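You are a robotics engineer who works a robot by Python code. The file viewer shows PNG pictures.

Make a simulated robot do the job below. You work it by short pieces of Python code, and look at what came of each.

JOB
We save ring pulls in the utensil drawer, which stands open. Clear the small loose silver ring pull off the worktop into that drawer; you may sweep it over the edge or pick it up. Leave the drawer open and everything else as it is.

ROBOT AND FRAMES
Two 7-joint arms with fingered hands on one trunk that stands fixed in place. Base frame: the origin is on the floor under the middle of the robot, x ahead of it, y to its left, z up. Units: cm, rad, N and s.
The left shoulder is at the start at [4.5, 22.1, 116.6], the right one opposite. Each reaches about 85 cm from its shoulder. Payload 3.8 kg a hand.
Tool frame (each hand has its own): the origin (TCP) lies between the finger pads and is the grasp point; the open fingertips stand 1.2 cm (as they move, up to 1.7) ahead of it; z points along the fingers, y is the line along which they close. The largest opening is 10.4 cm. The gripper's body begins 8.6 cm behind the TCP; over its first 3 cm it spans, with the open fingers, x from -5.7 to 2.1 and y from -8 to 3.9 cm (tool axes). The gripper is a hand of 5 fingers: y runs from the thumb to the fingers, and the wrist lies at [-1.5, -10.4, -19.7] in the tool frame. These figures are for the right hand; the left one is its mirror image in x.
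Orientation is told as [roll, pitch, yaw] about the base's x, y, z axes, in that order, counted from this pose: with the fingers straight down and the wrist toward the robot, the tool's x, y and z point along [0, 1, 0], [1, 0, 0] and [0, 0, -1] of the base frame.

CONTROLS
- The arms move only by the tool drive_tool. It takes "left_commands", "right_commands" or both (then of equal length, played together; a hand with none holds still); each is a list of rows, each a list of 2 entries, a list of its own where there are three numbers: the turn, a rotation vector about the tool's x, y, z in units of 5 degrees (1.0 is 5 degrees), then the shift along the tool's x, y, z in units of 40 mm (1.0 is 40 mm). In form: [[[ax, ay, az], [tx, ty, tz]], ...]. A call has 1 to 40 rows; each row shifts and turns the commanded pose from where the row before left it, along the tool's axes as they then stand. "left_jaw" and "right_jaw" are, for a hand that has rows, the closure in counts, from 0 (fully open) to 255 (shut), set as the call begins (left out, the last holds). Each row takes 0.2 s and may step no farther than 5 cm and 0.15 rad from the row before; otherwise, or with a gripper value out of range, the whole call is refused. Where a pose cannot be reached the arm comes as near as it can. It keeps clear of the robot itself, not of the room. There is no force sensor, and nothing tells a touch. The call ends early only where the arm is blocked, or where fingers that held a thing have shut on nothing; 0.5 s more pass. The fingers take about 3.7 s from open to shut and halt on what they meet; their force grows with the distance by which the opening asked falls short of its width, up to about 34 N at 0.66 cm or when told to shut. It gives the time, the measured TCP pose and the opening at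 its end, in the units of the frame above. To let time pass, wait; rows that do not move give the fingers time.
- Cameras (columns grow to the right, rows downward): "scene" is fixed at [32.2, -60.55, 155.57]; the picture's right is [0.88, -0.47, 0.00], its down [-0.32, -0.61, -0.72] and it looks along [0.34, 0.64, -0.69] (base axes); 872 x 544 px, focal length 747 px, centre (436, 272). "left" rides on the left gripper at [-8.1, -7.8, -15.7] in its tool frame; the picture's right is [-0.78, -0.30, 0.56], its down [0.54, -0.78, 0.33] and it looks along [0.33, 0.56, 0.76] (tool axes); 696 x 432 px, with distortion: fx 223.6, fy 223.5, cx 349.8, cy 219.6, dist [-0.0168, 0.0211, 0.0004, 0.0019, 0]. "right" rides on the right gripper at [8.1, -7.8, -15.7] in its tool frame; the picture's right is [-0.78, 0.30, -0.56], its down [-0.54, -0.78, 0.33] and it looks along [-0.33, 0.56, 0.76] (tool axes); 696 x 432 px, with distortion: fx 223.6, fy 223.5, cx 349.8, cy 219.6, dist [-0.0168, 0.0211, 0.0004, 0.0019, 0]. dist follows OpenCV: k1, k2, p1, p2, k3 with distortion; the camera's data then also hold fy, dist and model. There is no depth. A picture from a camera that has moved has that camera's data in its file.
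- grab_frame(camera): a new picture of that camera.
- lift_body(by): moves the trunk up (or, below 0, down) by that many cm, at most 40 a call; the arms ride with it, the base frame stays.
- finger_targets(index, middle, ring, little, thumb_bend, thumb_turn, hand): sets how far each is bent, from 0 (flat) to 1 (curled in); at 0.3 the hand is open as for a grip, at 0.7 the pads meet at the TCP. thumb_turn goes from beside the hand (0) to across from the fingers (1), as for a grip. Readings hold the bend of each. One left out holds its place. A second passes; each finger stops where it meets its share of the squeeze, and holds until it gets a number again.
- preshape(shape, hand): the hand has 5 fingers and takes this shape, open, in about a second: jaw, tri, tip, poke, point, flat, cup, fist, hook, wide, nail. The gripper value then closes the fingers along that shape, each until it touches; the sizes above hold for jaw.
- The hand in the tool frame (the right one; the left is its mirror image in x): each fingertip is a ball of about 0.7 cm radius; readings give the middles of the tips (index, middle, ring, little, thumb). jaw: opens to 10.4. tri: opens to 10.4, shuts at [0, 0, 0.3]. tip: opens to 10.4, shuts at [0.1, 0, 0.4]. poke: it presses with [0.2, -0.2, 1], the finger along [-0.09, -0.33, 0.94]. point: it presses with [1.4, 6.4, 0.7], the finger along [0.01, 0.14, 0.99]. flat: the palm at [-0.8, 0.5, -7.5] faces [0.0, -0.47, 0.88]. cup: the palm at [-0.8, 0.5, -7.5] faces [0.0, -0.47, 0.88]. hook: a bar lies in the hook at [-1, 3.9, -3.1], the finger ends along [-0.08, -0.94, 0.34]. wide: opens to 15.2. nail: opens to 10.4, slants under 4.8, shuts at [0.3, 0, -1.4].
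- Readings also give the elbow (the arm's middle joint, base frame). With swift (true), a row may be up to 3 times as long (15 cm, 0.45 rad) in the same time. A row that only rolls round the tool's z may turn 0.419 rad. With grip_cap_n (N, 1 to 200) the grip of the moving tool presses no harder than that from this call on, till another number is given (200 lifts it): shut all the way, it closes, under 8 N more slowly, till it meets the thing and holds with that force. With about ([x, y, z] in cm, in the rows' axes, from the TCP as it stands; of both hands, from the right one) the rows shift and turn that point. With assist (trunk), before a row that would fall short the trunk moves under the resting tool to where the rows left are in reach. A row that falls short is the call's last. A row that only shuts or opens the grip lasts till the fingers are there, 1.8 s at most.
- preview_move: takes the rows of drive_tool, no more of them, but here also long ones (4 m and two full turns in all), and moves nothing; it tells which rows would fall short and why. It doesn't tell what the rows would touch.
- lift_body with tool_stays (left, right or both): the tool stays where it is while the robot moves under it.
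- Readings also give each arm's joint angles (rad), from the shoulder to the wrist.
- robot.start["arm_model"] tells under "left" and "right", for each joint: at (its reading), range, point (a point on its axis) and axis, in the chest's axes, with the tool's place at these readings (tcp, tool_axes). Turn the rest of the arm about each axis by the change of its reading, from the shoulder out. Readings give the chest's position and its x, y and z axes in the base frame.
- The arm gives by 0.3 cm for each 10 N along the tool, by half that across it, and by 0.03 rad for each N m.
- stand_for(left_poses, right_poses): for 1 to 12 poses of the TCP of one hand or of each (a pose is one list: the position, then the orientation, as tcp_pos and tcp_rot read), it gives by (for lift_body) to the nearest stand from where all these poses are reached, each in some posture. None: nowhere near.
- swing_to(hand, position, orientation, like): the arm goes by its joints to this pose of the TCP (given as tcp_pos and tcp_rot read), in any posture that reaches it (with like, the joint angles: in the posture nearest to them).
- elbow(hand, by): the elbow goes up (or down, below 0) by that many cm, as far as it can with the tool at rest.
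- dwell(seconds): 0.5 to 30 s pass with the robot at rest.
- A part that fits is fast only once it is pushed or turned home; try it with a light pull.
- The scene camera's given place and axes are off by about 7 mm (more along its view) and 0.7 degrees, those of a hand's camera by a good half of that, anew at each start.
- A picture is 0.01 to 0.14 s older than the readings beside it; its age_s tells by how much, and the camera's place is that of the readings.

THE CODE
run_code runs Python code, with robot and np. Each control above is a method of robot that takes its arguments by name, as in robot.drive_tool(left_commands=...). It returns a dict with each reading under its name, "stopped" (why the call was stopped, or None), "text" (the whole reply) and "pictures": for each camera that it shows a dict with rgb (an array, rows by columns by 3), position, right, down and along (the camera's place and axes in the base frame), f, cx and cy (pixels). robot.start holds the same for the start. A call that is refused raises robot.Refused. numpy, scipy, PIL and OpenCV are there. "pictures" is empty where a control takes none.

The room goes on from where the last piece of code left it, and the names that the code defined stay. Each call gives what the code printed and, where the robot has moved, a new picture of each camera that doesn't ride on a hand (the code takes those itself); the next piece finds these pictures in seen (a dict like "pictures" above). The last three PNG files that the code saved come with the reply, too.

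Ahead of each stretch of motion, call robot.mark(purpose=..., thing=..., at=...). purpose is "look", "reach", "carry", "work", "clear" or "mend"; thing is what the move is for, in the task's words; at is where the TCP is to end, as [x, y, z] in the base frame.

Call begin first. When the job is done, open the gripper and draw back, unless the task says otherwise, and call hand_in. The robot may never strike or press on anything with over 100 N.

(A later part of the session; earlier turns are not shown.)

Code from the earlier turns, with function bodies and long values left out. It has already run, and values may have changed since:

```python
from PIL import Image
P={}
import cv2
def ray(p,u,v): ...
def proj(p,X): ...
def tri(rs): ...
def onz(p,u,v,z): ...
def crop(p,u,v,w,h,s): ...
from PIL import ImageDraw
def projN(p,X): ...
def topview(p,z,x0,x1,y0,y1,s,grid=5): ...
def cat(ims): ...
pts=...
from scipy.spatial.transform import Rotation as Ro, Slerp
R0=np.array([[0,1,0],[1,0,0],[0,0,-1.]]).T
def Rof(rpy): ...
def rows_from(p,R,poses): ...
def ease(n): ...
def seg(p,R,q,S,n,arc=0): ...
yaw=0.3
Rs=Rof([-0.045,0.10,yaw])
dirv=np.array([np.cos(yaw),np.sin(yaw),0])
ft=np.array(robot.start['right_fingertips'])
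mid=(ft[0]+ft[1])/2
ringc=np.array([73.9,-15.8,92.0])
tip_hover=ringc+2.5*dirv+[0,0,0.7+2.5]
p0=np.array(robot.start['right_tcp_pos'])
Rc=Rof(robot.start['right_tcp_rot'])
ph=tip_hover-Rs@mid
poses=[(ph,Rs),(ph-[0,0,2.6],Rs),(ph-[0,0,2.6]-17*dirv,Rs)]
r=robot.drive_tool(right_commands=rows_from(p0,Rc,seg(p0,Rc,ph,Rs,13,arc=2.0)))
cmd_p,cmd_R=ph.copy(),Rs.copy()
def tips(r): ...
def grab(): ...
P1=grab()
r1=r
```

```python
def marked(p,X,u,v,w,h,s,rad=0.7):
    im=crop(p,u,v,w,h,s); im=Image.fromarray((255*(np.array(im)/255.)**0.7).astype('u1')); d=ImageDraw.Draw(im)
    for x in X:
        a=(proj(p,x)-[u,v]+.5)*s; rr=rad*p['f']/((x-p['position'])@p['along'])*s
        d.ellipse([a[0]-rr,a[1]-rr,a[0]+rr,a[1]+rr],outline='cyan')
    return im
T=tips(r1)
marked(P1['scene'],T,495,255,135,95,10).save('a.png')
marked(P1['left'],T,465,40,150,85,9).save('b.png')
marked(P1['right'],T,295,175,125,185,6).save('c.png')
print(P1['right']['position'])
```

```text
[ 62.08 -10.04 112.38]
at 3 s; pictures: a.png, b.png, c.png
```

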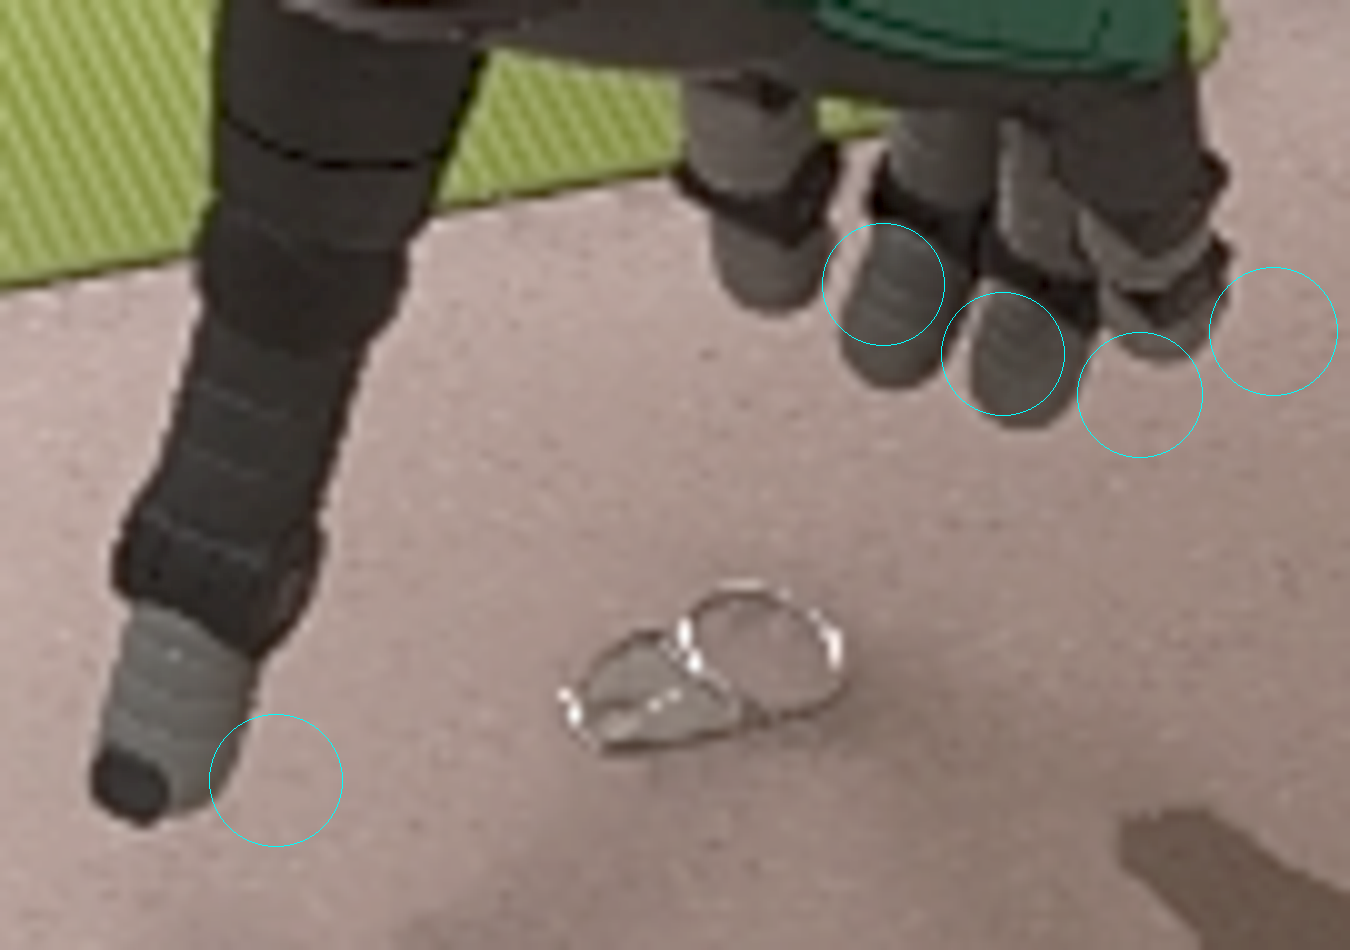

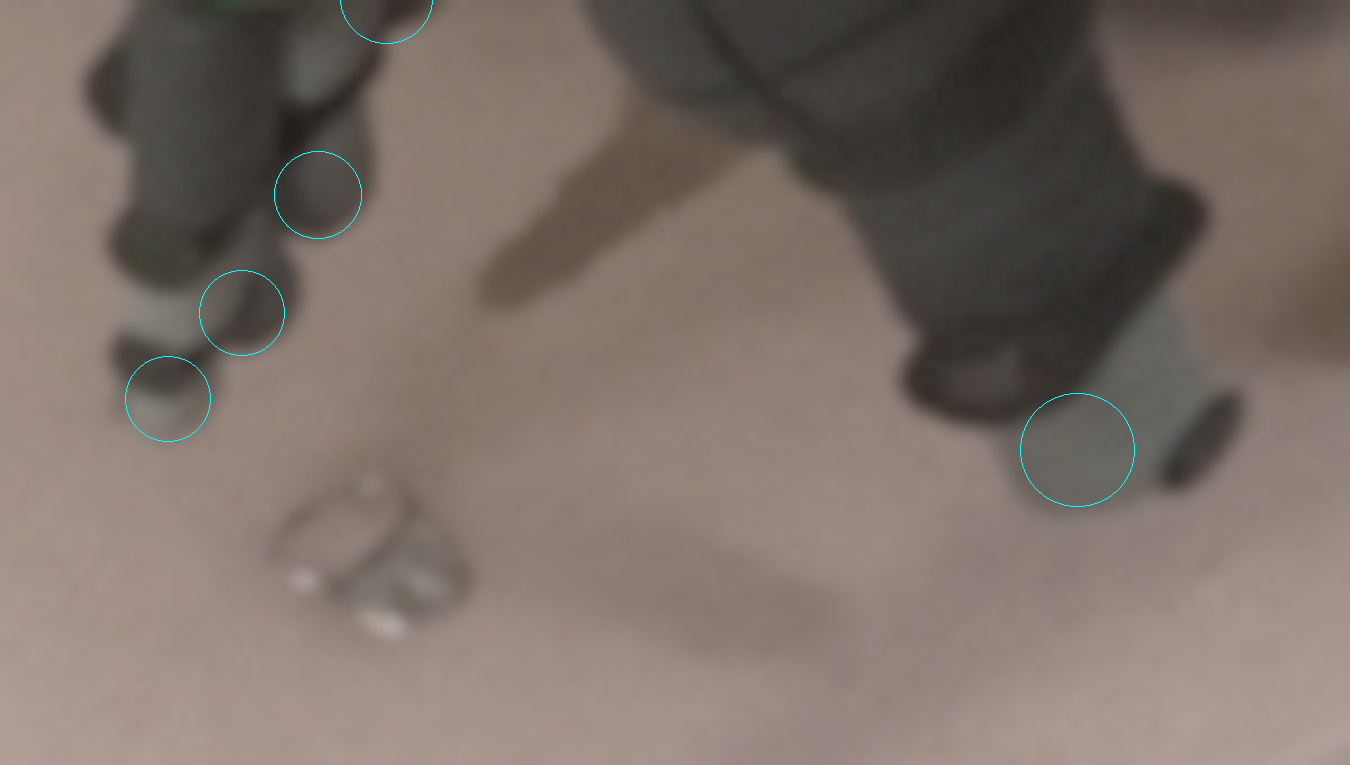

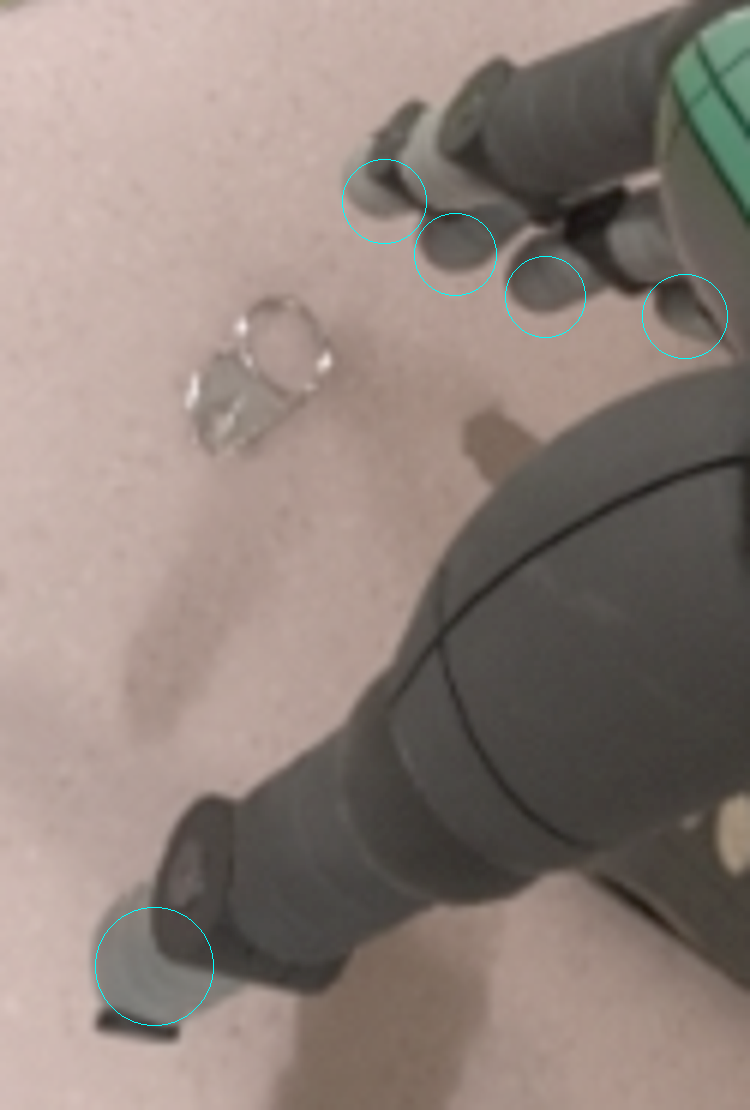

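```python
off={'scene':np.array([11,2.3]),'left':np.array([-0.6,0.7]),'right':np.array([0,3.0])}
obs={'round':{'scene':(570.5,319.7),'left':(502.3,98.6),'right':(342,232.2)},
'rivet':{'scene':(495+62.2-.5,255+72.2-.5),'left':(465+425/9-.5,40+582/9-.5),'right':(295+225/6-.5,175+422/6-.5)},
'mat1':{'scene':(468.3,286.3),'left':(467.3,173),'right':(211.5,199.5)}}
for k,o in obs.items():
    for w in (0,1):
        rs={c:ray(P1[c],*(np.array(o[c])+w*off[c])) for c in o}
        print(k,w,tri(list(rs.values())),tri([rs['scene'],rs['left']]),tri([rs['scene'],rs['right']]))
for uv in [(100,192),(190,268),(280,352),(330,398)]:
    print(onz(P1['right'],uv[0],uv[1]+3,92))
```

```text
round 0 (array([ 74.16, -15.86,  92.01]), [0.55, 0.13, 0.5]) (array([ 73.86, -15.94,  92.01]), [0.3, 0.3]) (array([ 74.25, -15.77,  91.81]), [0.51, 0.51])
round 1 (array([ 75.02, -16.34,  91.06]), [0.02, 0.05, 0.04]) (array([ 75.  , -16.36,  91.07]), [0.03, 0.03]) (array([ 75.06, -16.32,  91.04]), [0.01, 0.01])
rivet 0 (array([ 72.25, -15.98,  91.93]), [0.62, 0.17, 0.51]) (array([ 71.92, -16.04,  91.97]), [0.36, 0.36]) (array([ 72.31, -15.89,  91.71]), [0.56, 0.56])
rivet 1 (array([ 73.02, -16.45,  91.04]), [0.02, 0.02, 0.03]) (array([ 73.  , -16.46,  91.05]), [0.01, 0.01]) (array([ 73.03, -16.44,  91.01]), [0.02, 0.02])
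mat1 0 (array([66.58, -5.62, 91.74]), [0.59, 0.09, 0.54]) (array([66.16, -5.63, 91.99]), [0.29, 0.29]) (array([66.68, -5.42, 91.41]), [0.56, 0.56])
mat1 1 (array([67.25, -5.75, 90.8 ]), [0.18, 0.11, 0.08]) (array([67.3 , -5.76, 90.77]), [0.14, 0.14]) (array([67.27, -5.78, 90.91]), [0.12, 0.12])
[62.28 -2.01 92.  ]
[62.5  -9.22 92.  ]
[ 62.52 -18.94  92.  ]
[ 62.59 -25.41  92.  ]
at 3 s; pictures: none, as the robot has not moved
```

```python
ringc=np.array([75.02,-16.34,90.9])
def go(dp,n,R=None,arc=0,**kw):
    global cmd_p,cmd_R,r
    S=cmd_R if R is None else R
    q=cmd_p+np.array(dp)
    r=robot.drive_tool(right_commands=rows_from(cmd_p,cmd_R,seg(cmd_p,cmd_R,q,S,n,arc)),**kw)
    cmd_p,cmd_R=q,S
    print('stopped',r['stopped'],'cmd',cmd_p,'meas',r['right_tcp_pos'],r['right_tcp_rot'],'diff',np.array(r['right_tcp_pos'])-cmd_p)
    print(r['right_fingertips'],r['right_bend']);print(tips(r))
tgt=ringc+2.3*dirv+[0,0,0.65]
dp=tgt-tips(r1)[:2].mean(0); print(dp)
robot.mark(purpose="reach",thing="ring pull",at=[float(x) for x in cmd_p+dp])
go(dp,6)
P2=grab(); r2=r
T=tips(r2)
marked(P2['scene'],[],495,265,135,95,10).save('a.png')
marked(P2['left'],[],455,50,150,85,9).save('b.png')
marked(P2['right'],[],305,175,110,80,10).save('c.png')
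```

```text
[ 1.05 -0.45 -3.86]
stopped None cmd [ 71.75 -16.95  92.26] meas [71.74, -16.83, 92.63] [-0.048, 0.091, 0.298] diff [-0.01  0.12  0.37]
[[0.56, 5.8, 0.32], [-1.08, 5.75, 0.41], [-2.81, 5.91, 0.0], [-4.28, 5.74, -1.88], [-0.03, -5.95, 0.29]] [0.3, 0.31, 0.3, 0.3, 0.3, 0.97]
[[ 77.07 -14.62  91.76]
 [ 77.51 -16.21  91.75]
 [ 78.2  -17.78  92.23]
 [ 78.61 -19.1   94.18]
 [ 66.06 -18.62  92.88]]
at 5 s; pictures: scene, a.png, b.png, c.png
```

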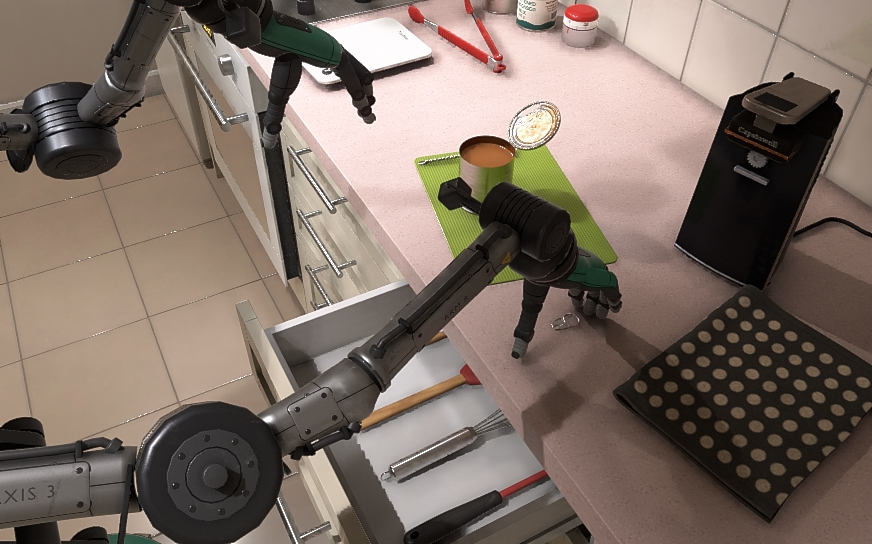

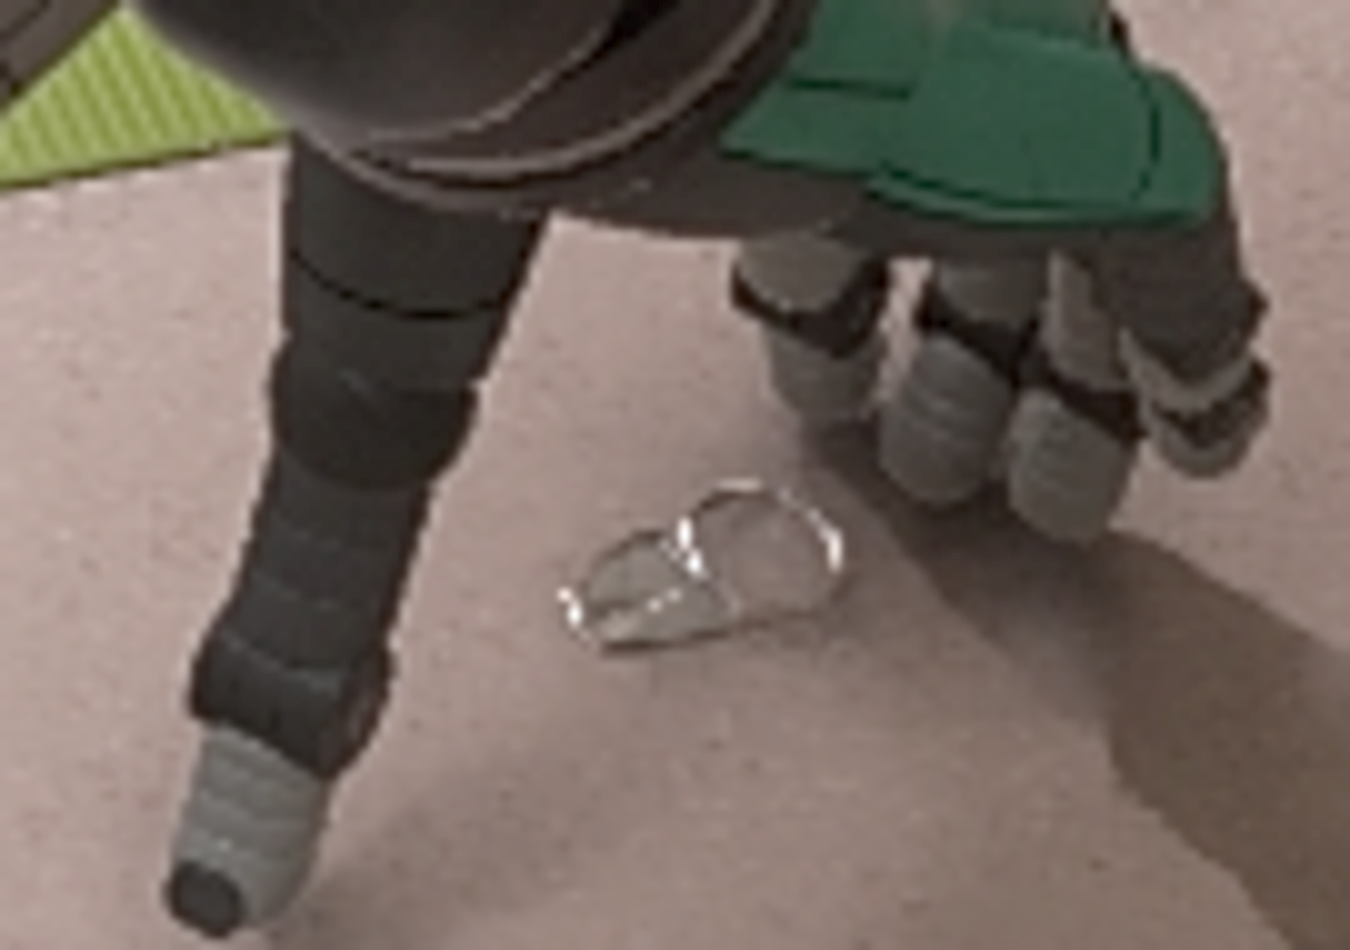

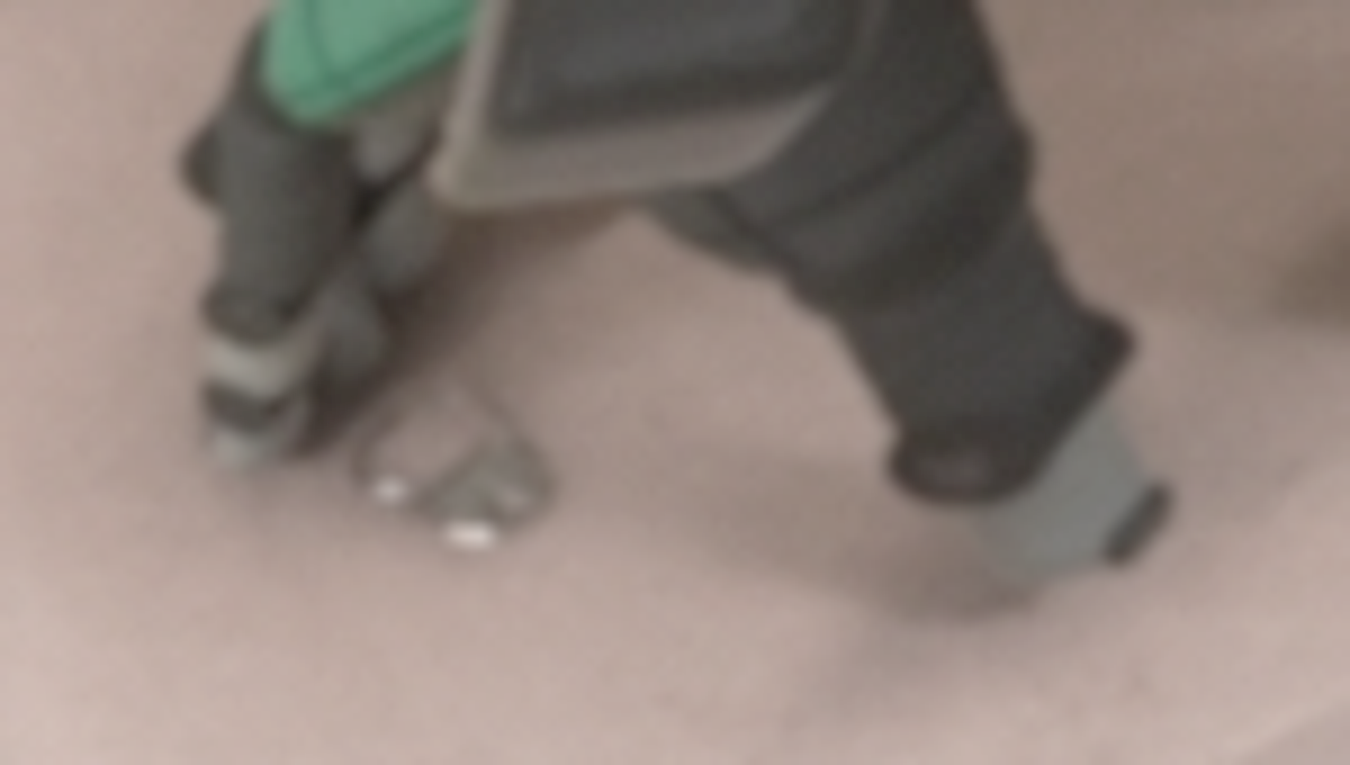

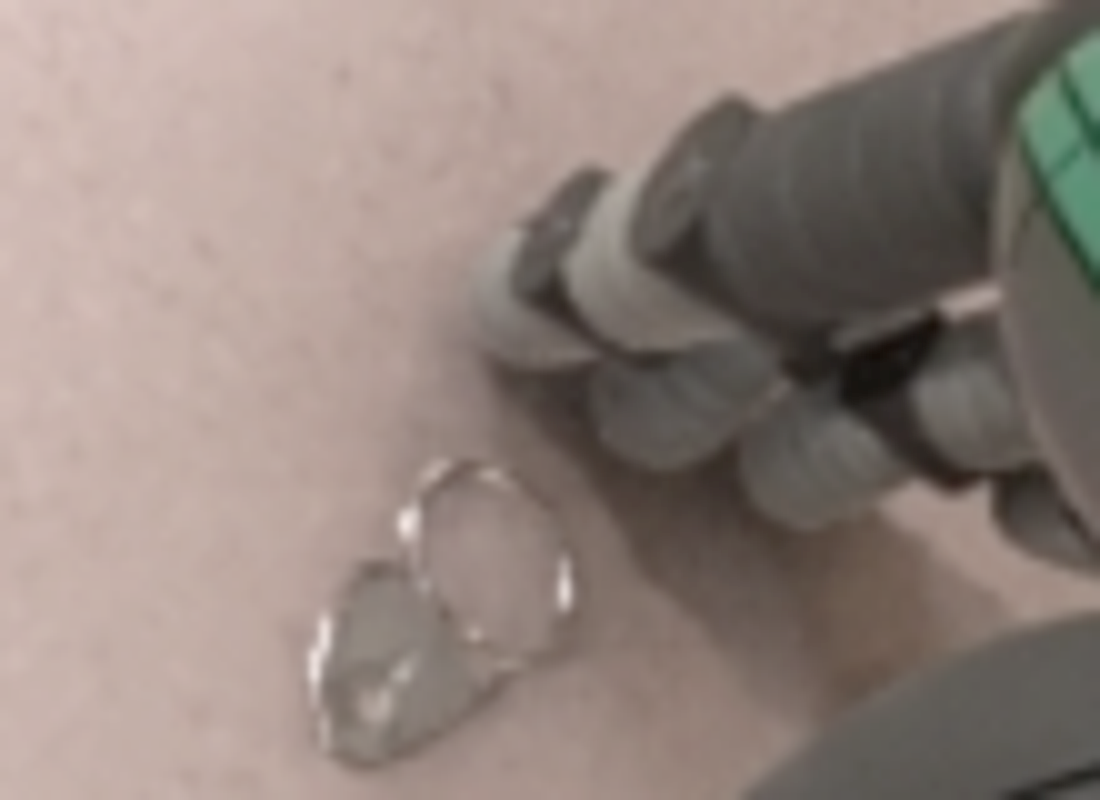

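```python
nv=np.array([-dirv[1],dirv[0],0])
steps=[0.4,0.6,0.8,1.0]+[1.2]*7+[1.0]*5+[0.7,0.3]
S=np.cumsum(steps); print(S[-1])
R2=Rof([-0.06,0.10,yaw]); sl=Slerp([0,1],Ro.from_matrix([cmd_R,R2]))
tip0=cmd_p+cmd_R@mid
poses=[]
for s in S:
    k=min(1,s/1.0); Rk=sl(k).as_matrix()
    poses.append((tip0-s*dirv-0.15*k*nv-[0,0,0.08*k]-Rk@mid,Rk))
robot.mark(purpose="work",thing="ring pull",at=[float(x) for x in poses[-1][0]])
r=robot.drive_tool(right_commands=rows_from(cmd_p,cmd_R,poses)); cmd_p,cmd_R=poses[-1]
print(r['stopped'],cmd_p,r['right_tcp_pos'],r['right_tcp_rot']);print(tips(r))
P3=grab()
for c in ['left','right']: Image.fromarray(P3[c]['rgb']).resize((1392,864),Image.LANCZOS).save(c+'3.png')
```

```text
17.2
None [ 55.37 -22.17  92.18] [55.24, -22.17, 92.4] [-0.062, 0.099, 0.298]
[[ 60.57 -19.97  91.47]
 [ 61.22 -21.48  91.43]
 [ 61.7  -23.12  91.99]
 [ 62.12 -24.4   93.96]
 [ 49.54 -23.85  92.84]]
at 9 s; pictures: scene, left3.png, right3.png
```

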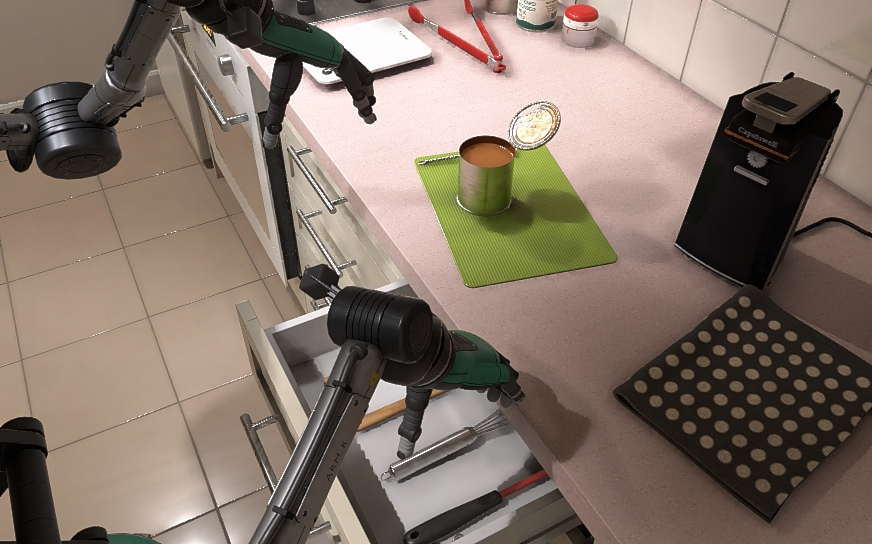

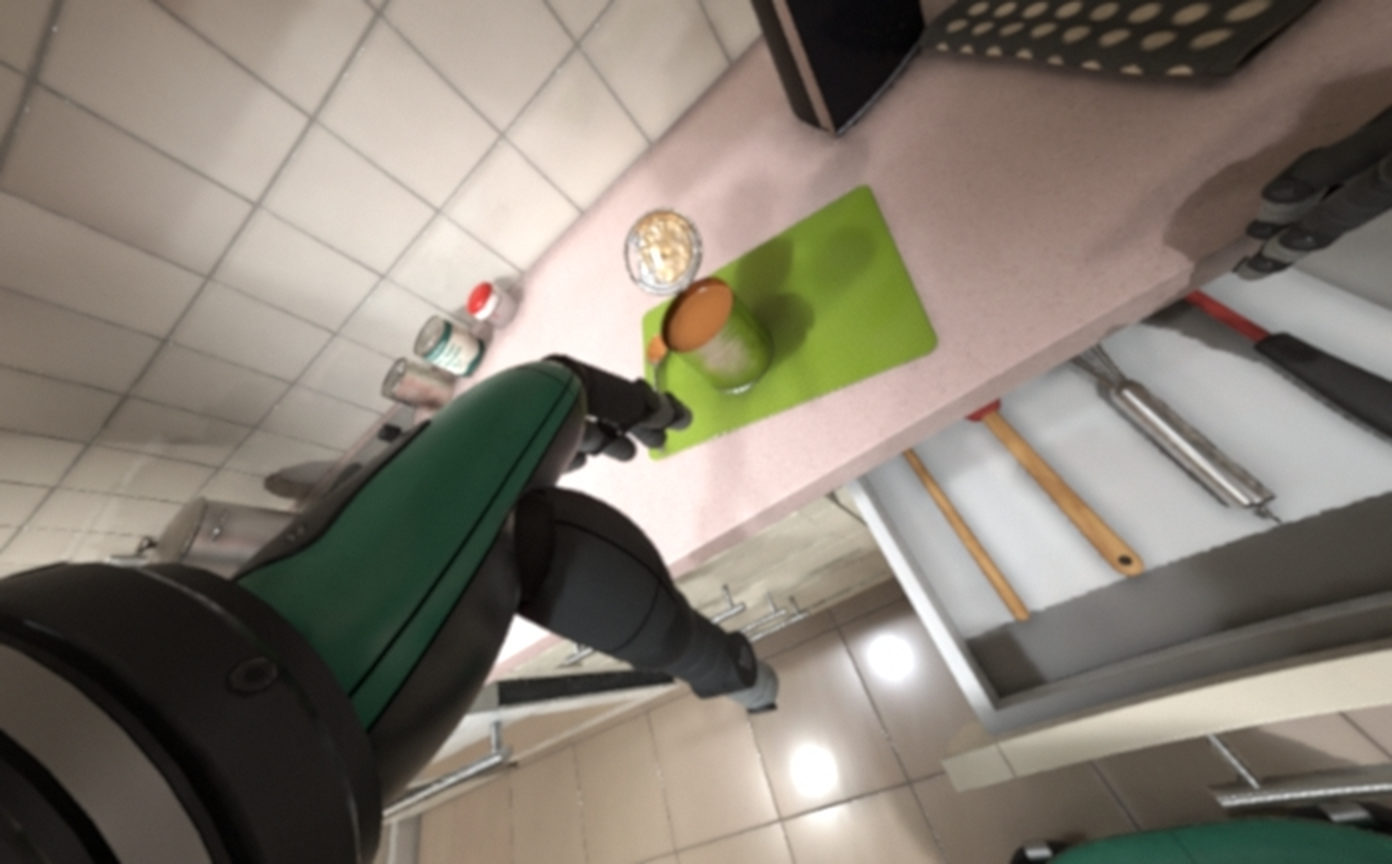

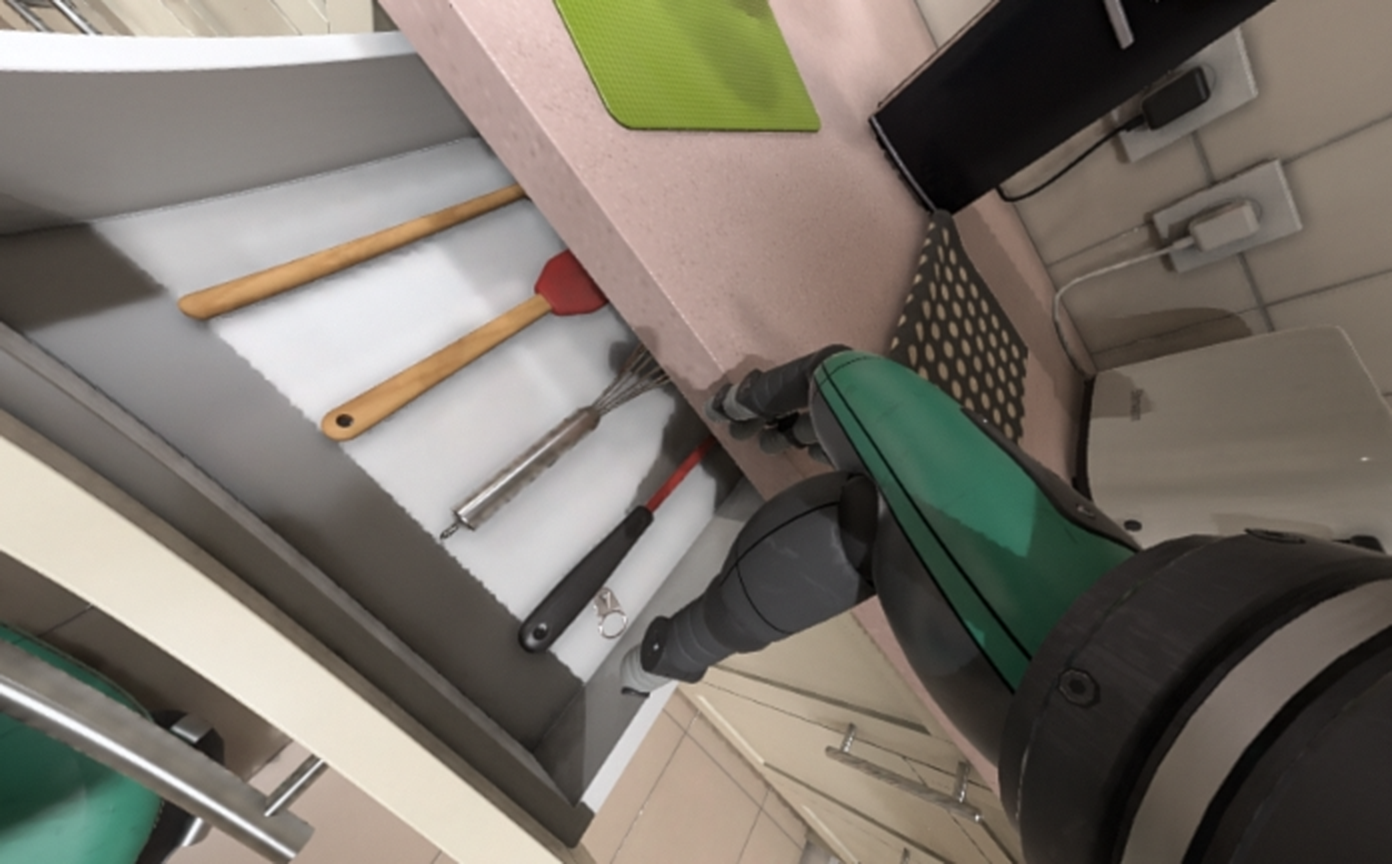

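```python
dp=np.array([-7,-1.5,13.0])
robot.mark(purpose="clear",thing="ring pull",at=[float(x) for x in cmd_p+dp])
go(dp,8)
P4=grab()
Image.fromarray(P4['right']['rgb']).resize((1392,864),Image.LANCZOS).save('right4.png')
X=onz(P3['right'],304.5,309.5,76.5); print(X); u,v=proj(P4['right'],X)
cat([crop(P3['right'],265,267,80,80,8),crop(P4['right'],int(u)-40,int(v)-40,80,80,8)]).save('a.png')
```

```text
stopped None cmd [ 48.37 -23.67 105.18] meas [48.28, -23.63, 105.4] [-0.062, 0.1, 0.297] diff [-0.09  0.04  0.22]
[[0.56, 5.8, 0.32], [-1.07, 5.99, 0.45], [-2.81, 5.91, 0.0], [-4.28, 5.74, -1.88], [0.08, -5.96, 0.15]] [0.3, 0.3, 0.3, 0.3, 0.3, 0.97]
[[ 53.61 -21.44 104.47]
 [ 54.26 -22.94 104.42]
 [ 54.74 -24.59 104.98]
 [ 55.16 -25.87 106.96]
 [ 42.57 -25.3  105.84]]
[ 53.39 -28.24  76.5 ]
at 11 s; pictures: scene, right4.png, a.png
```

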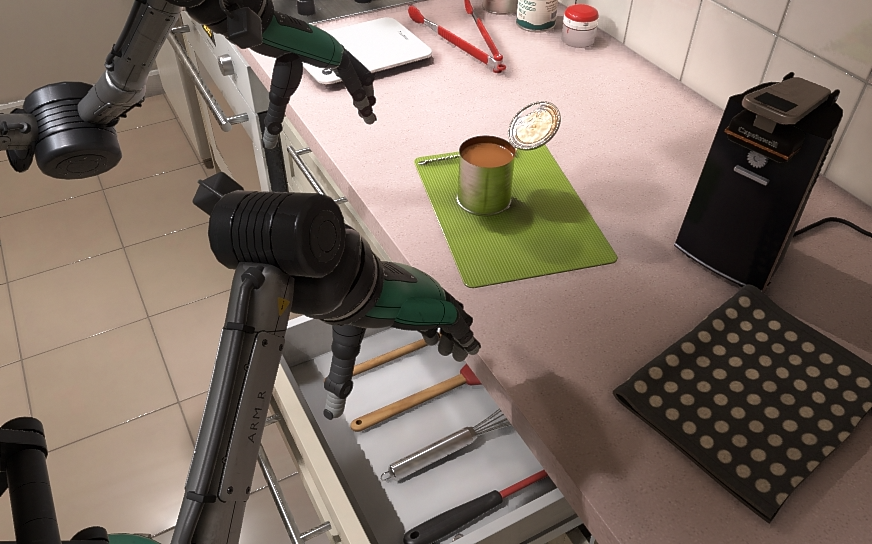

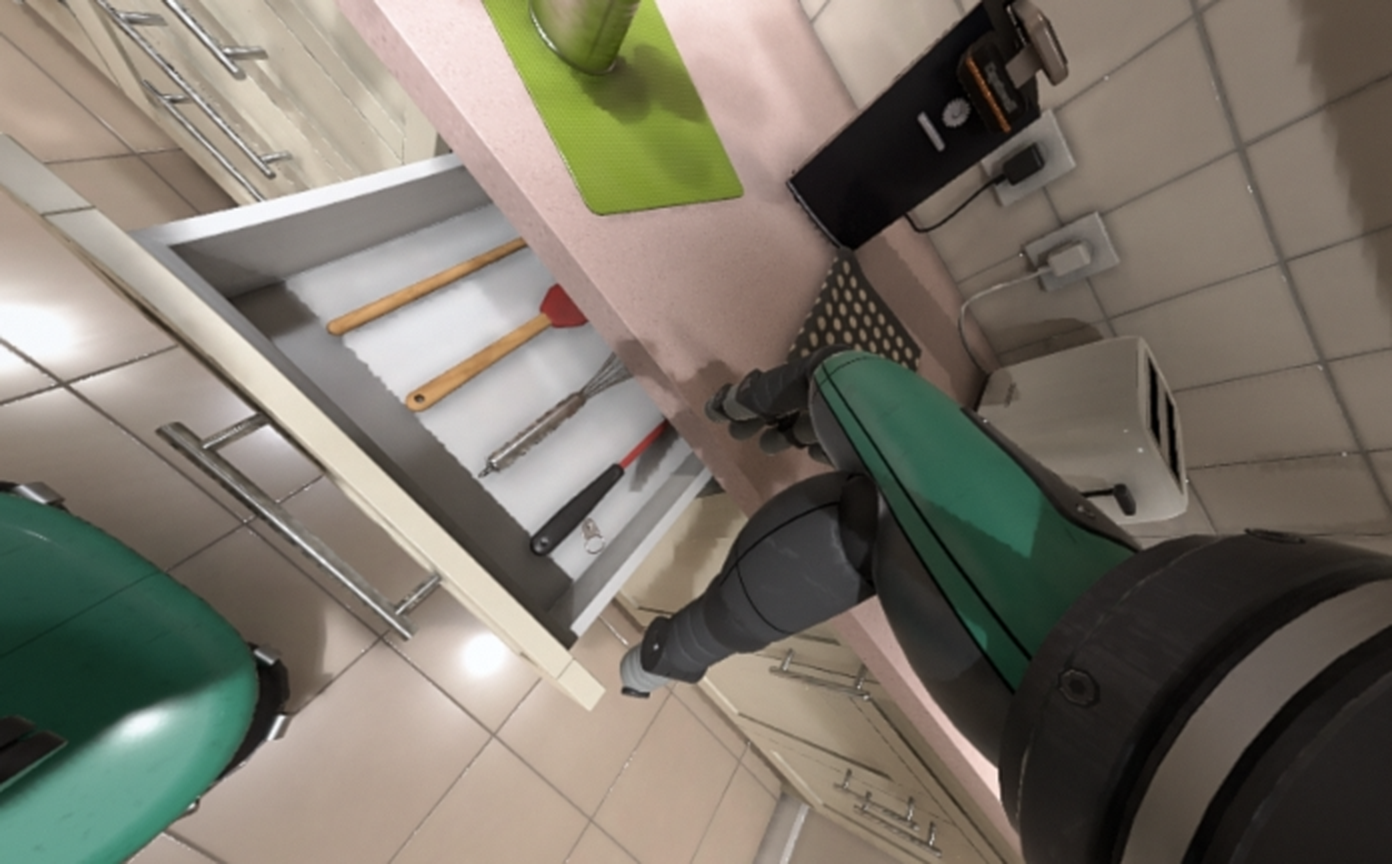

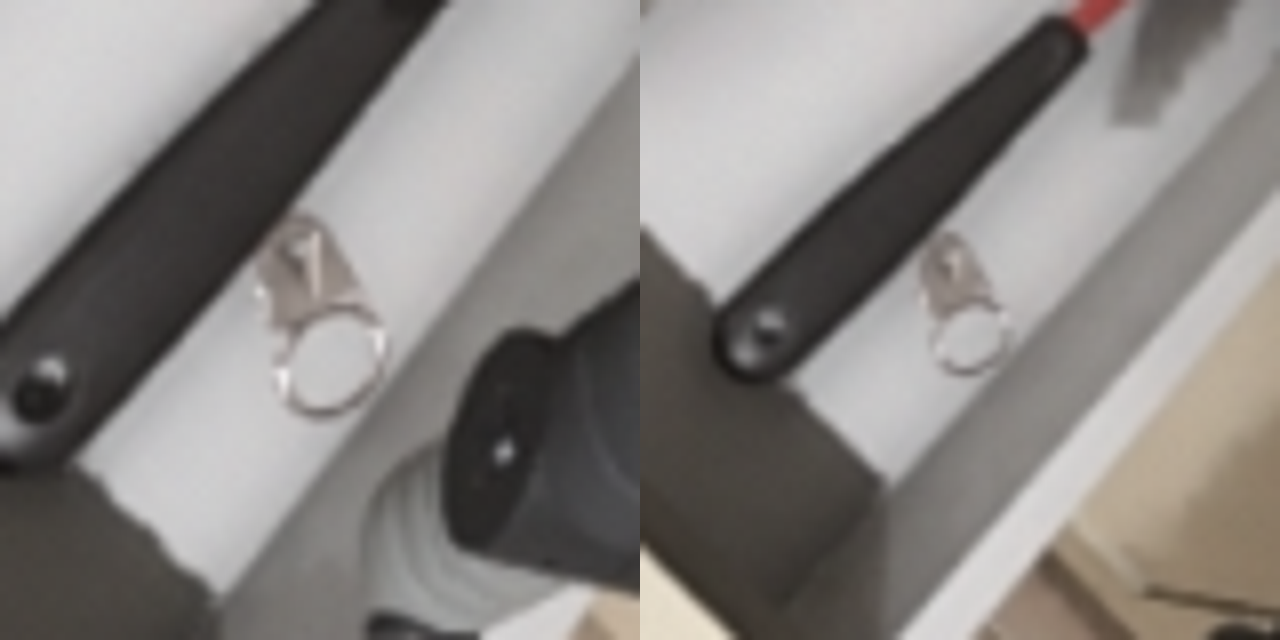

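Request:
hand_in()

```text
Handed in.
```

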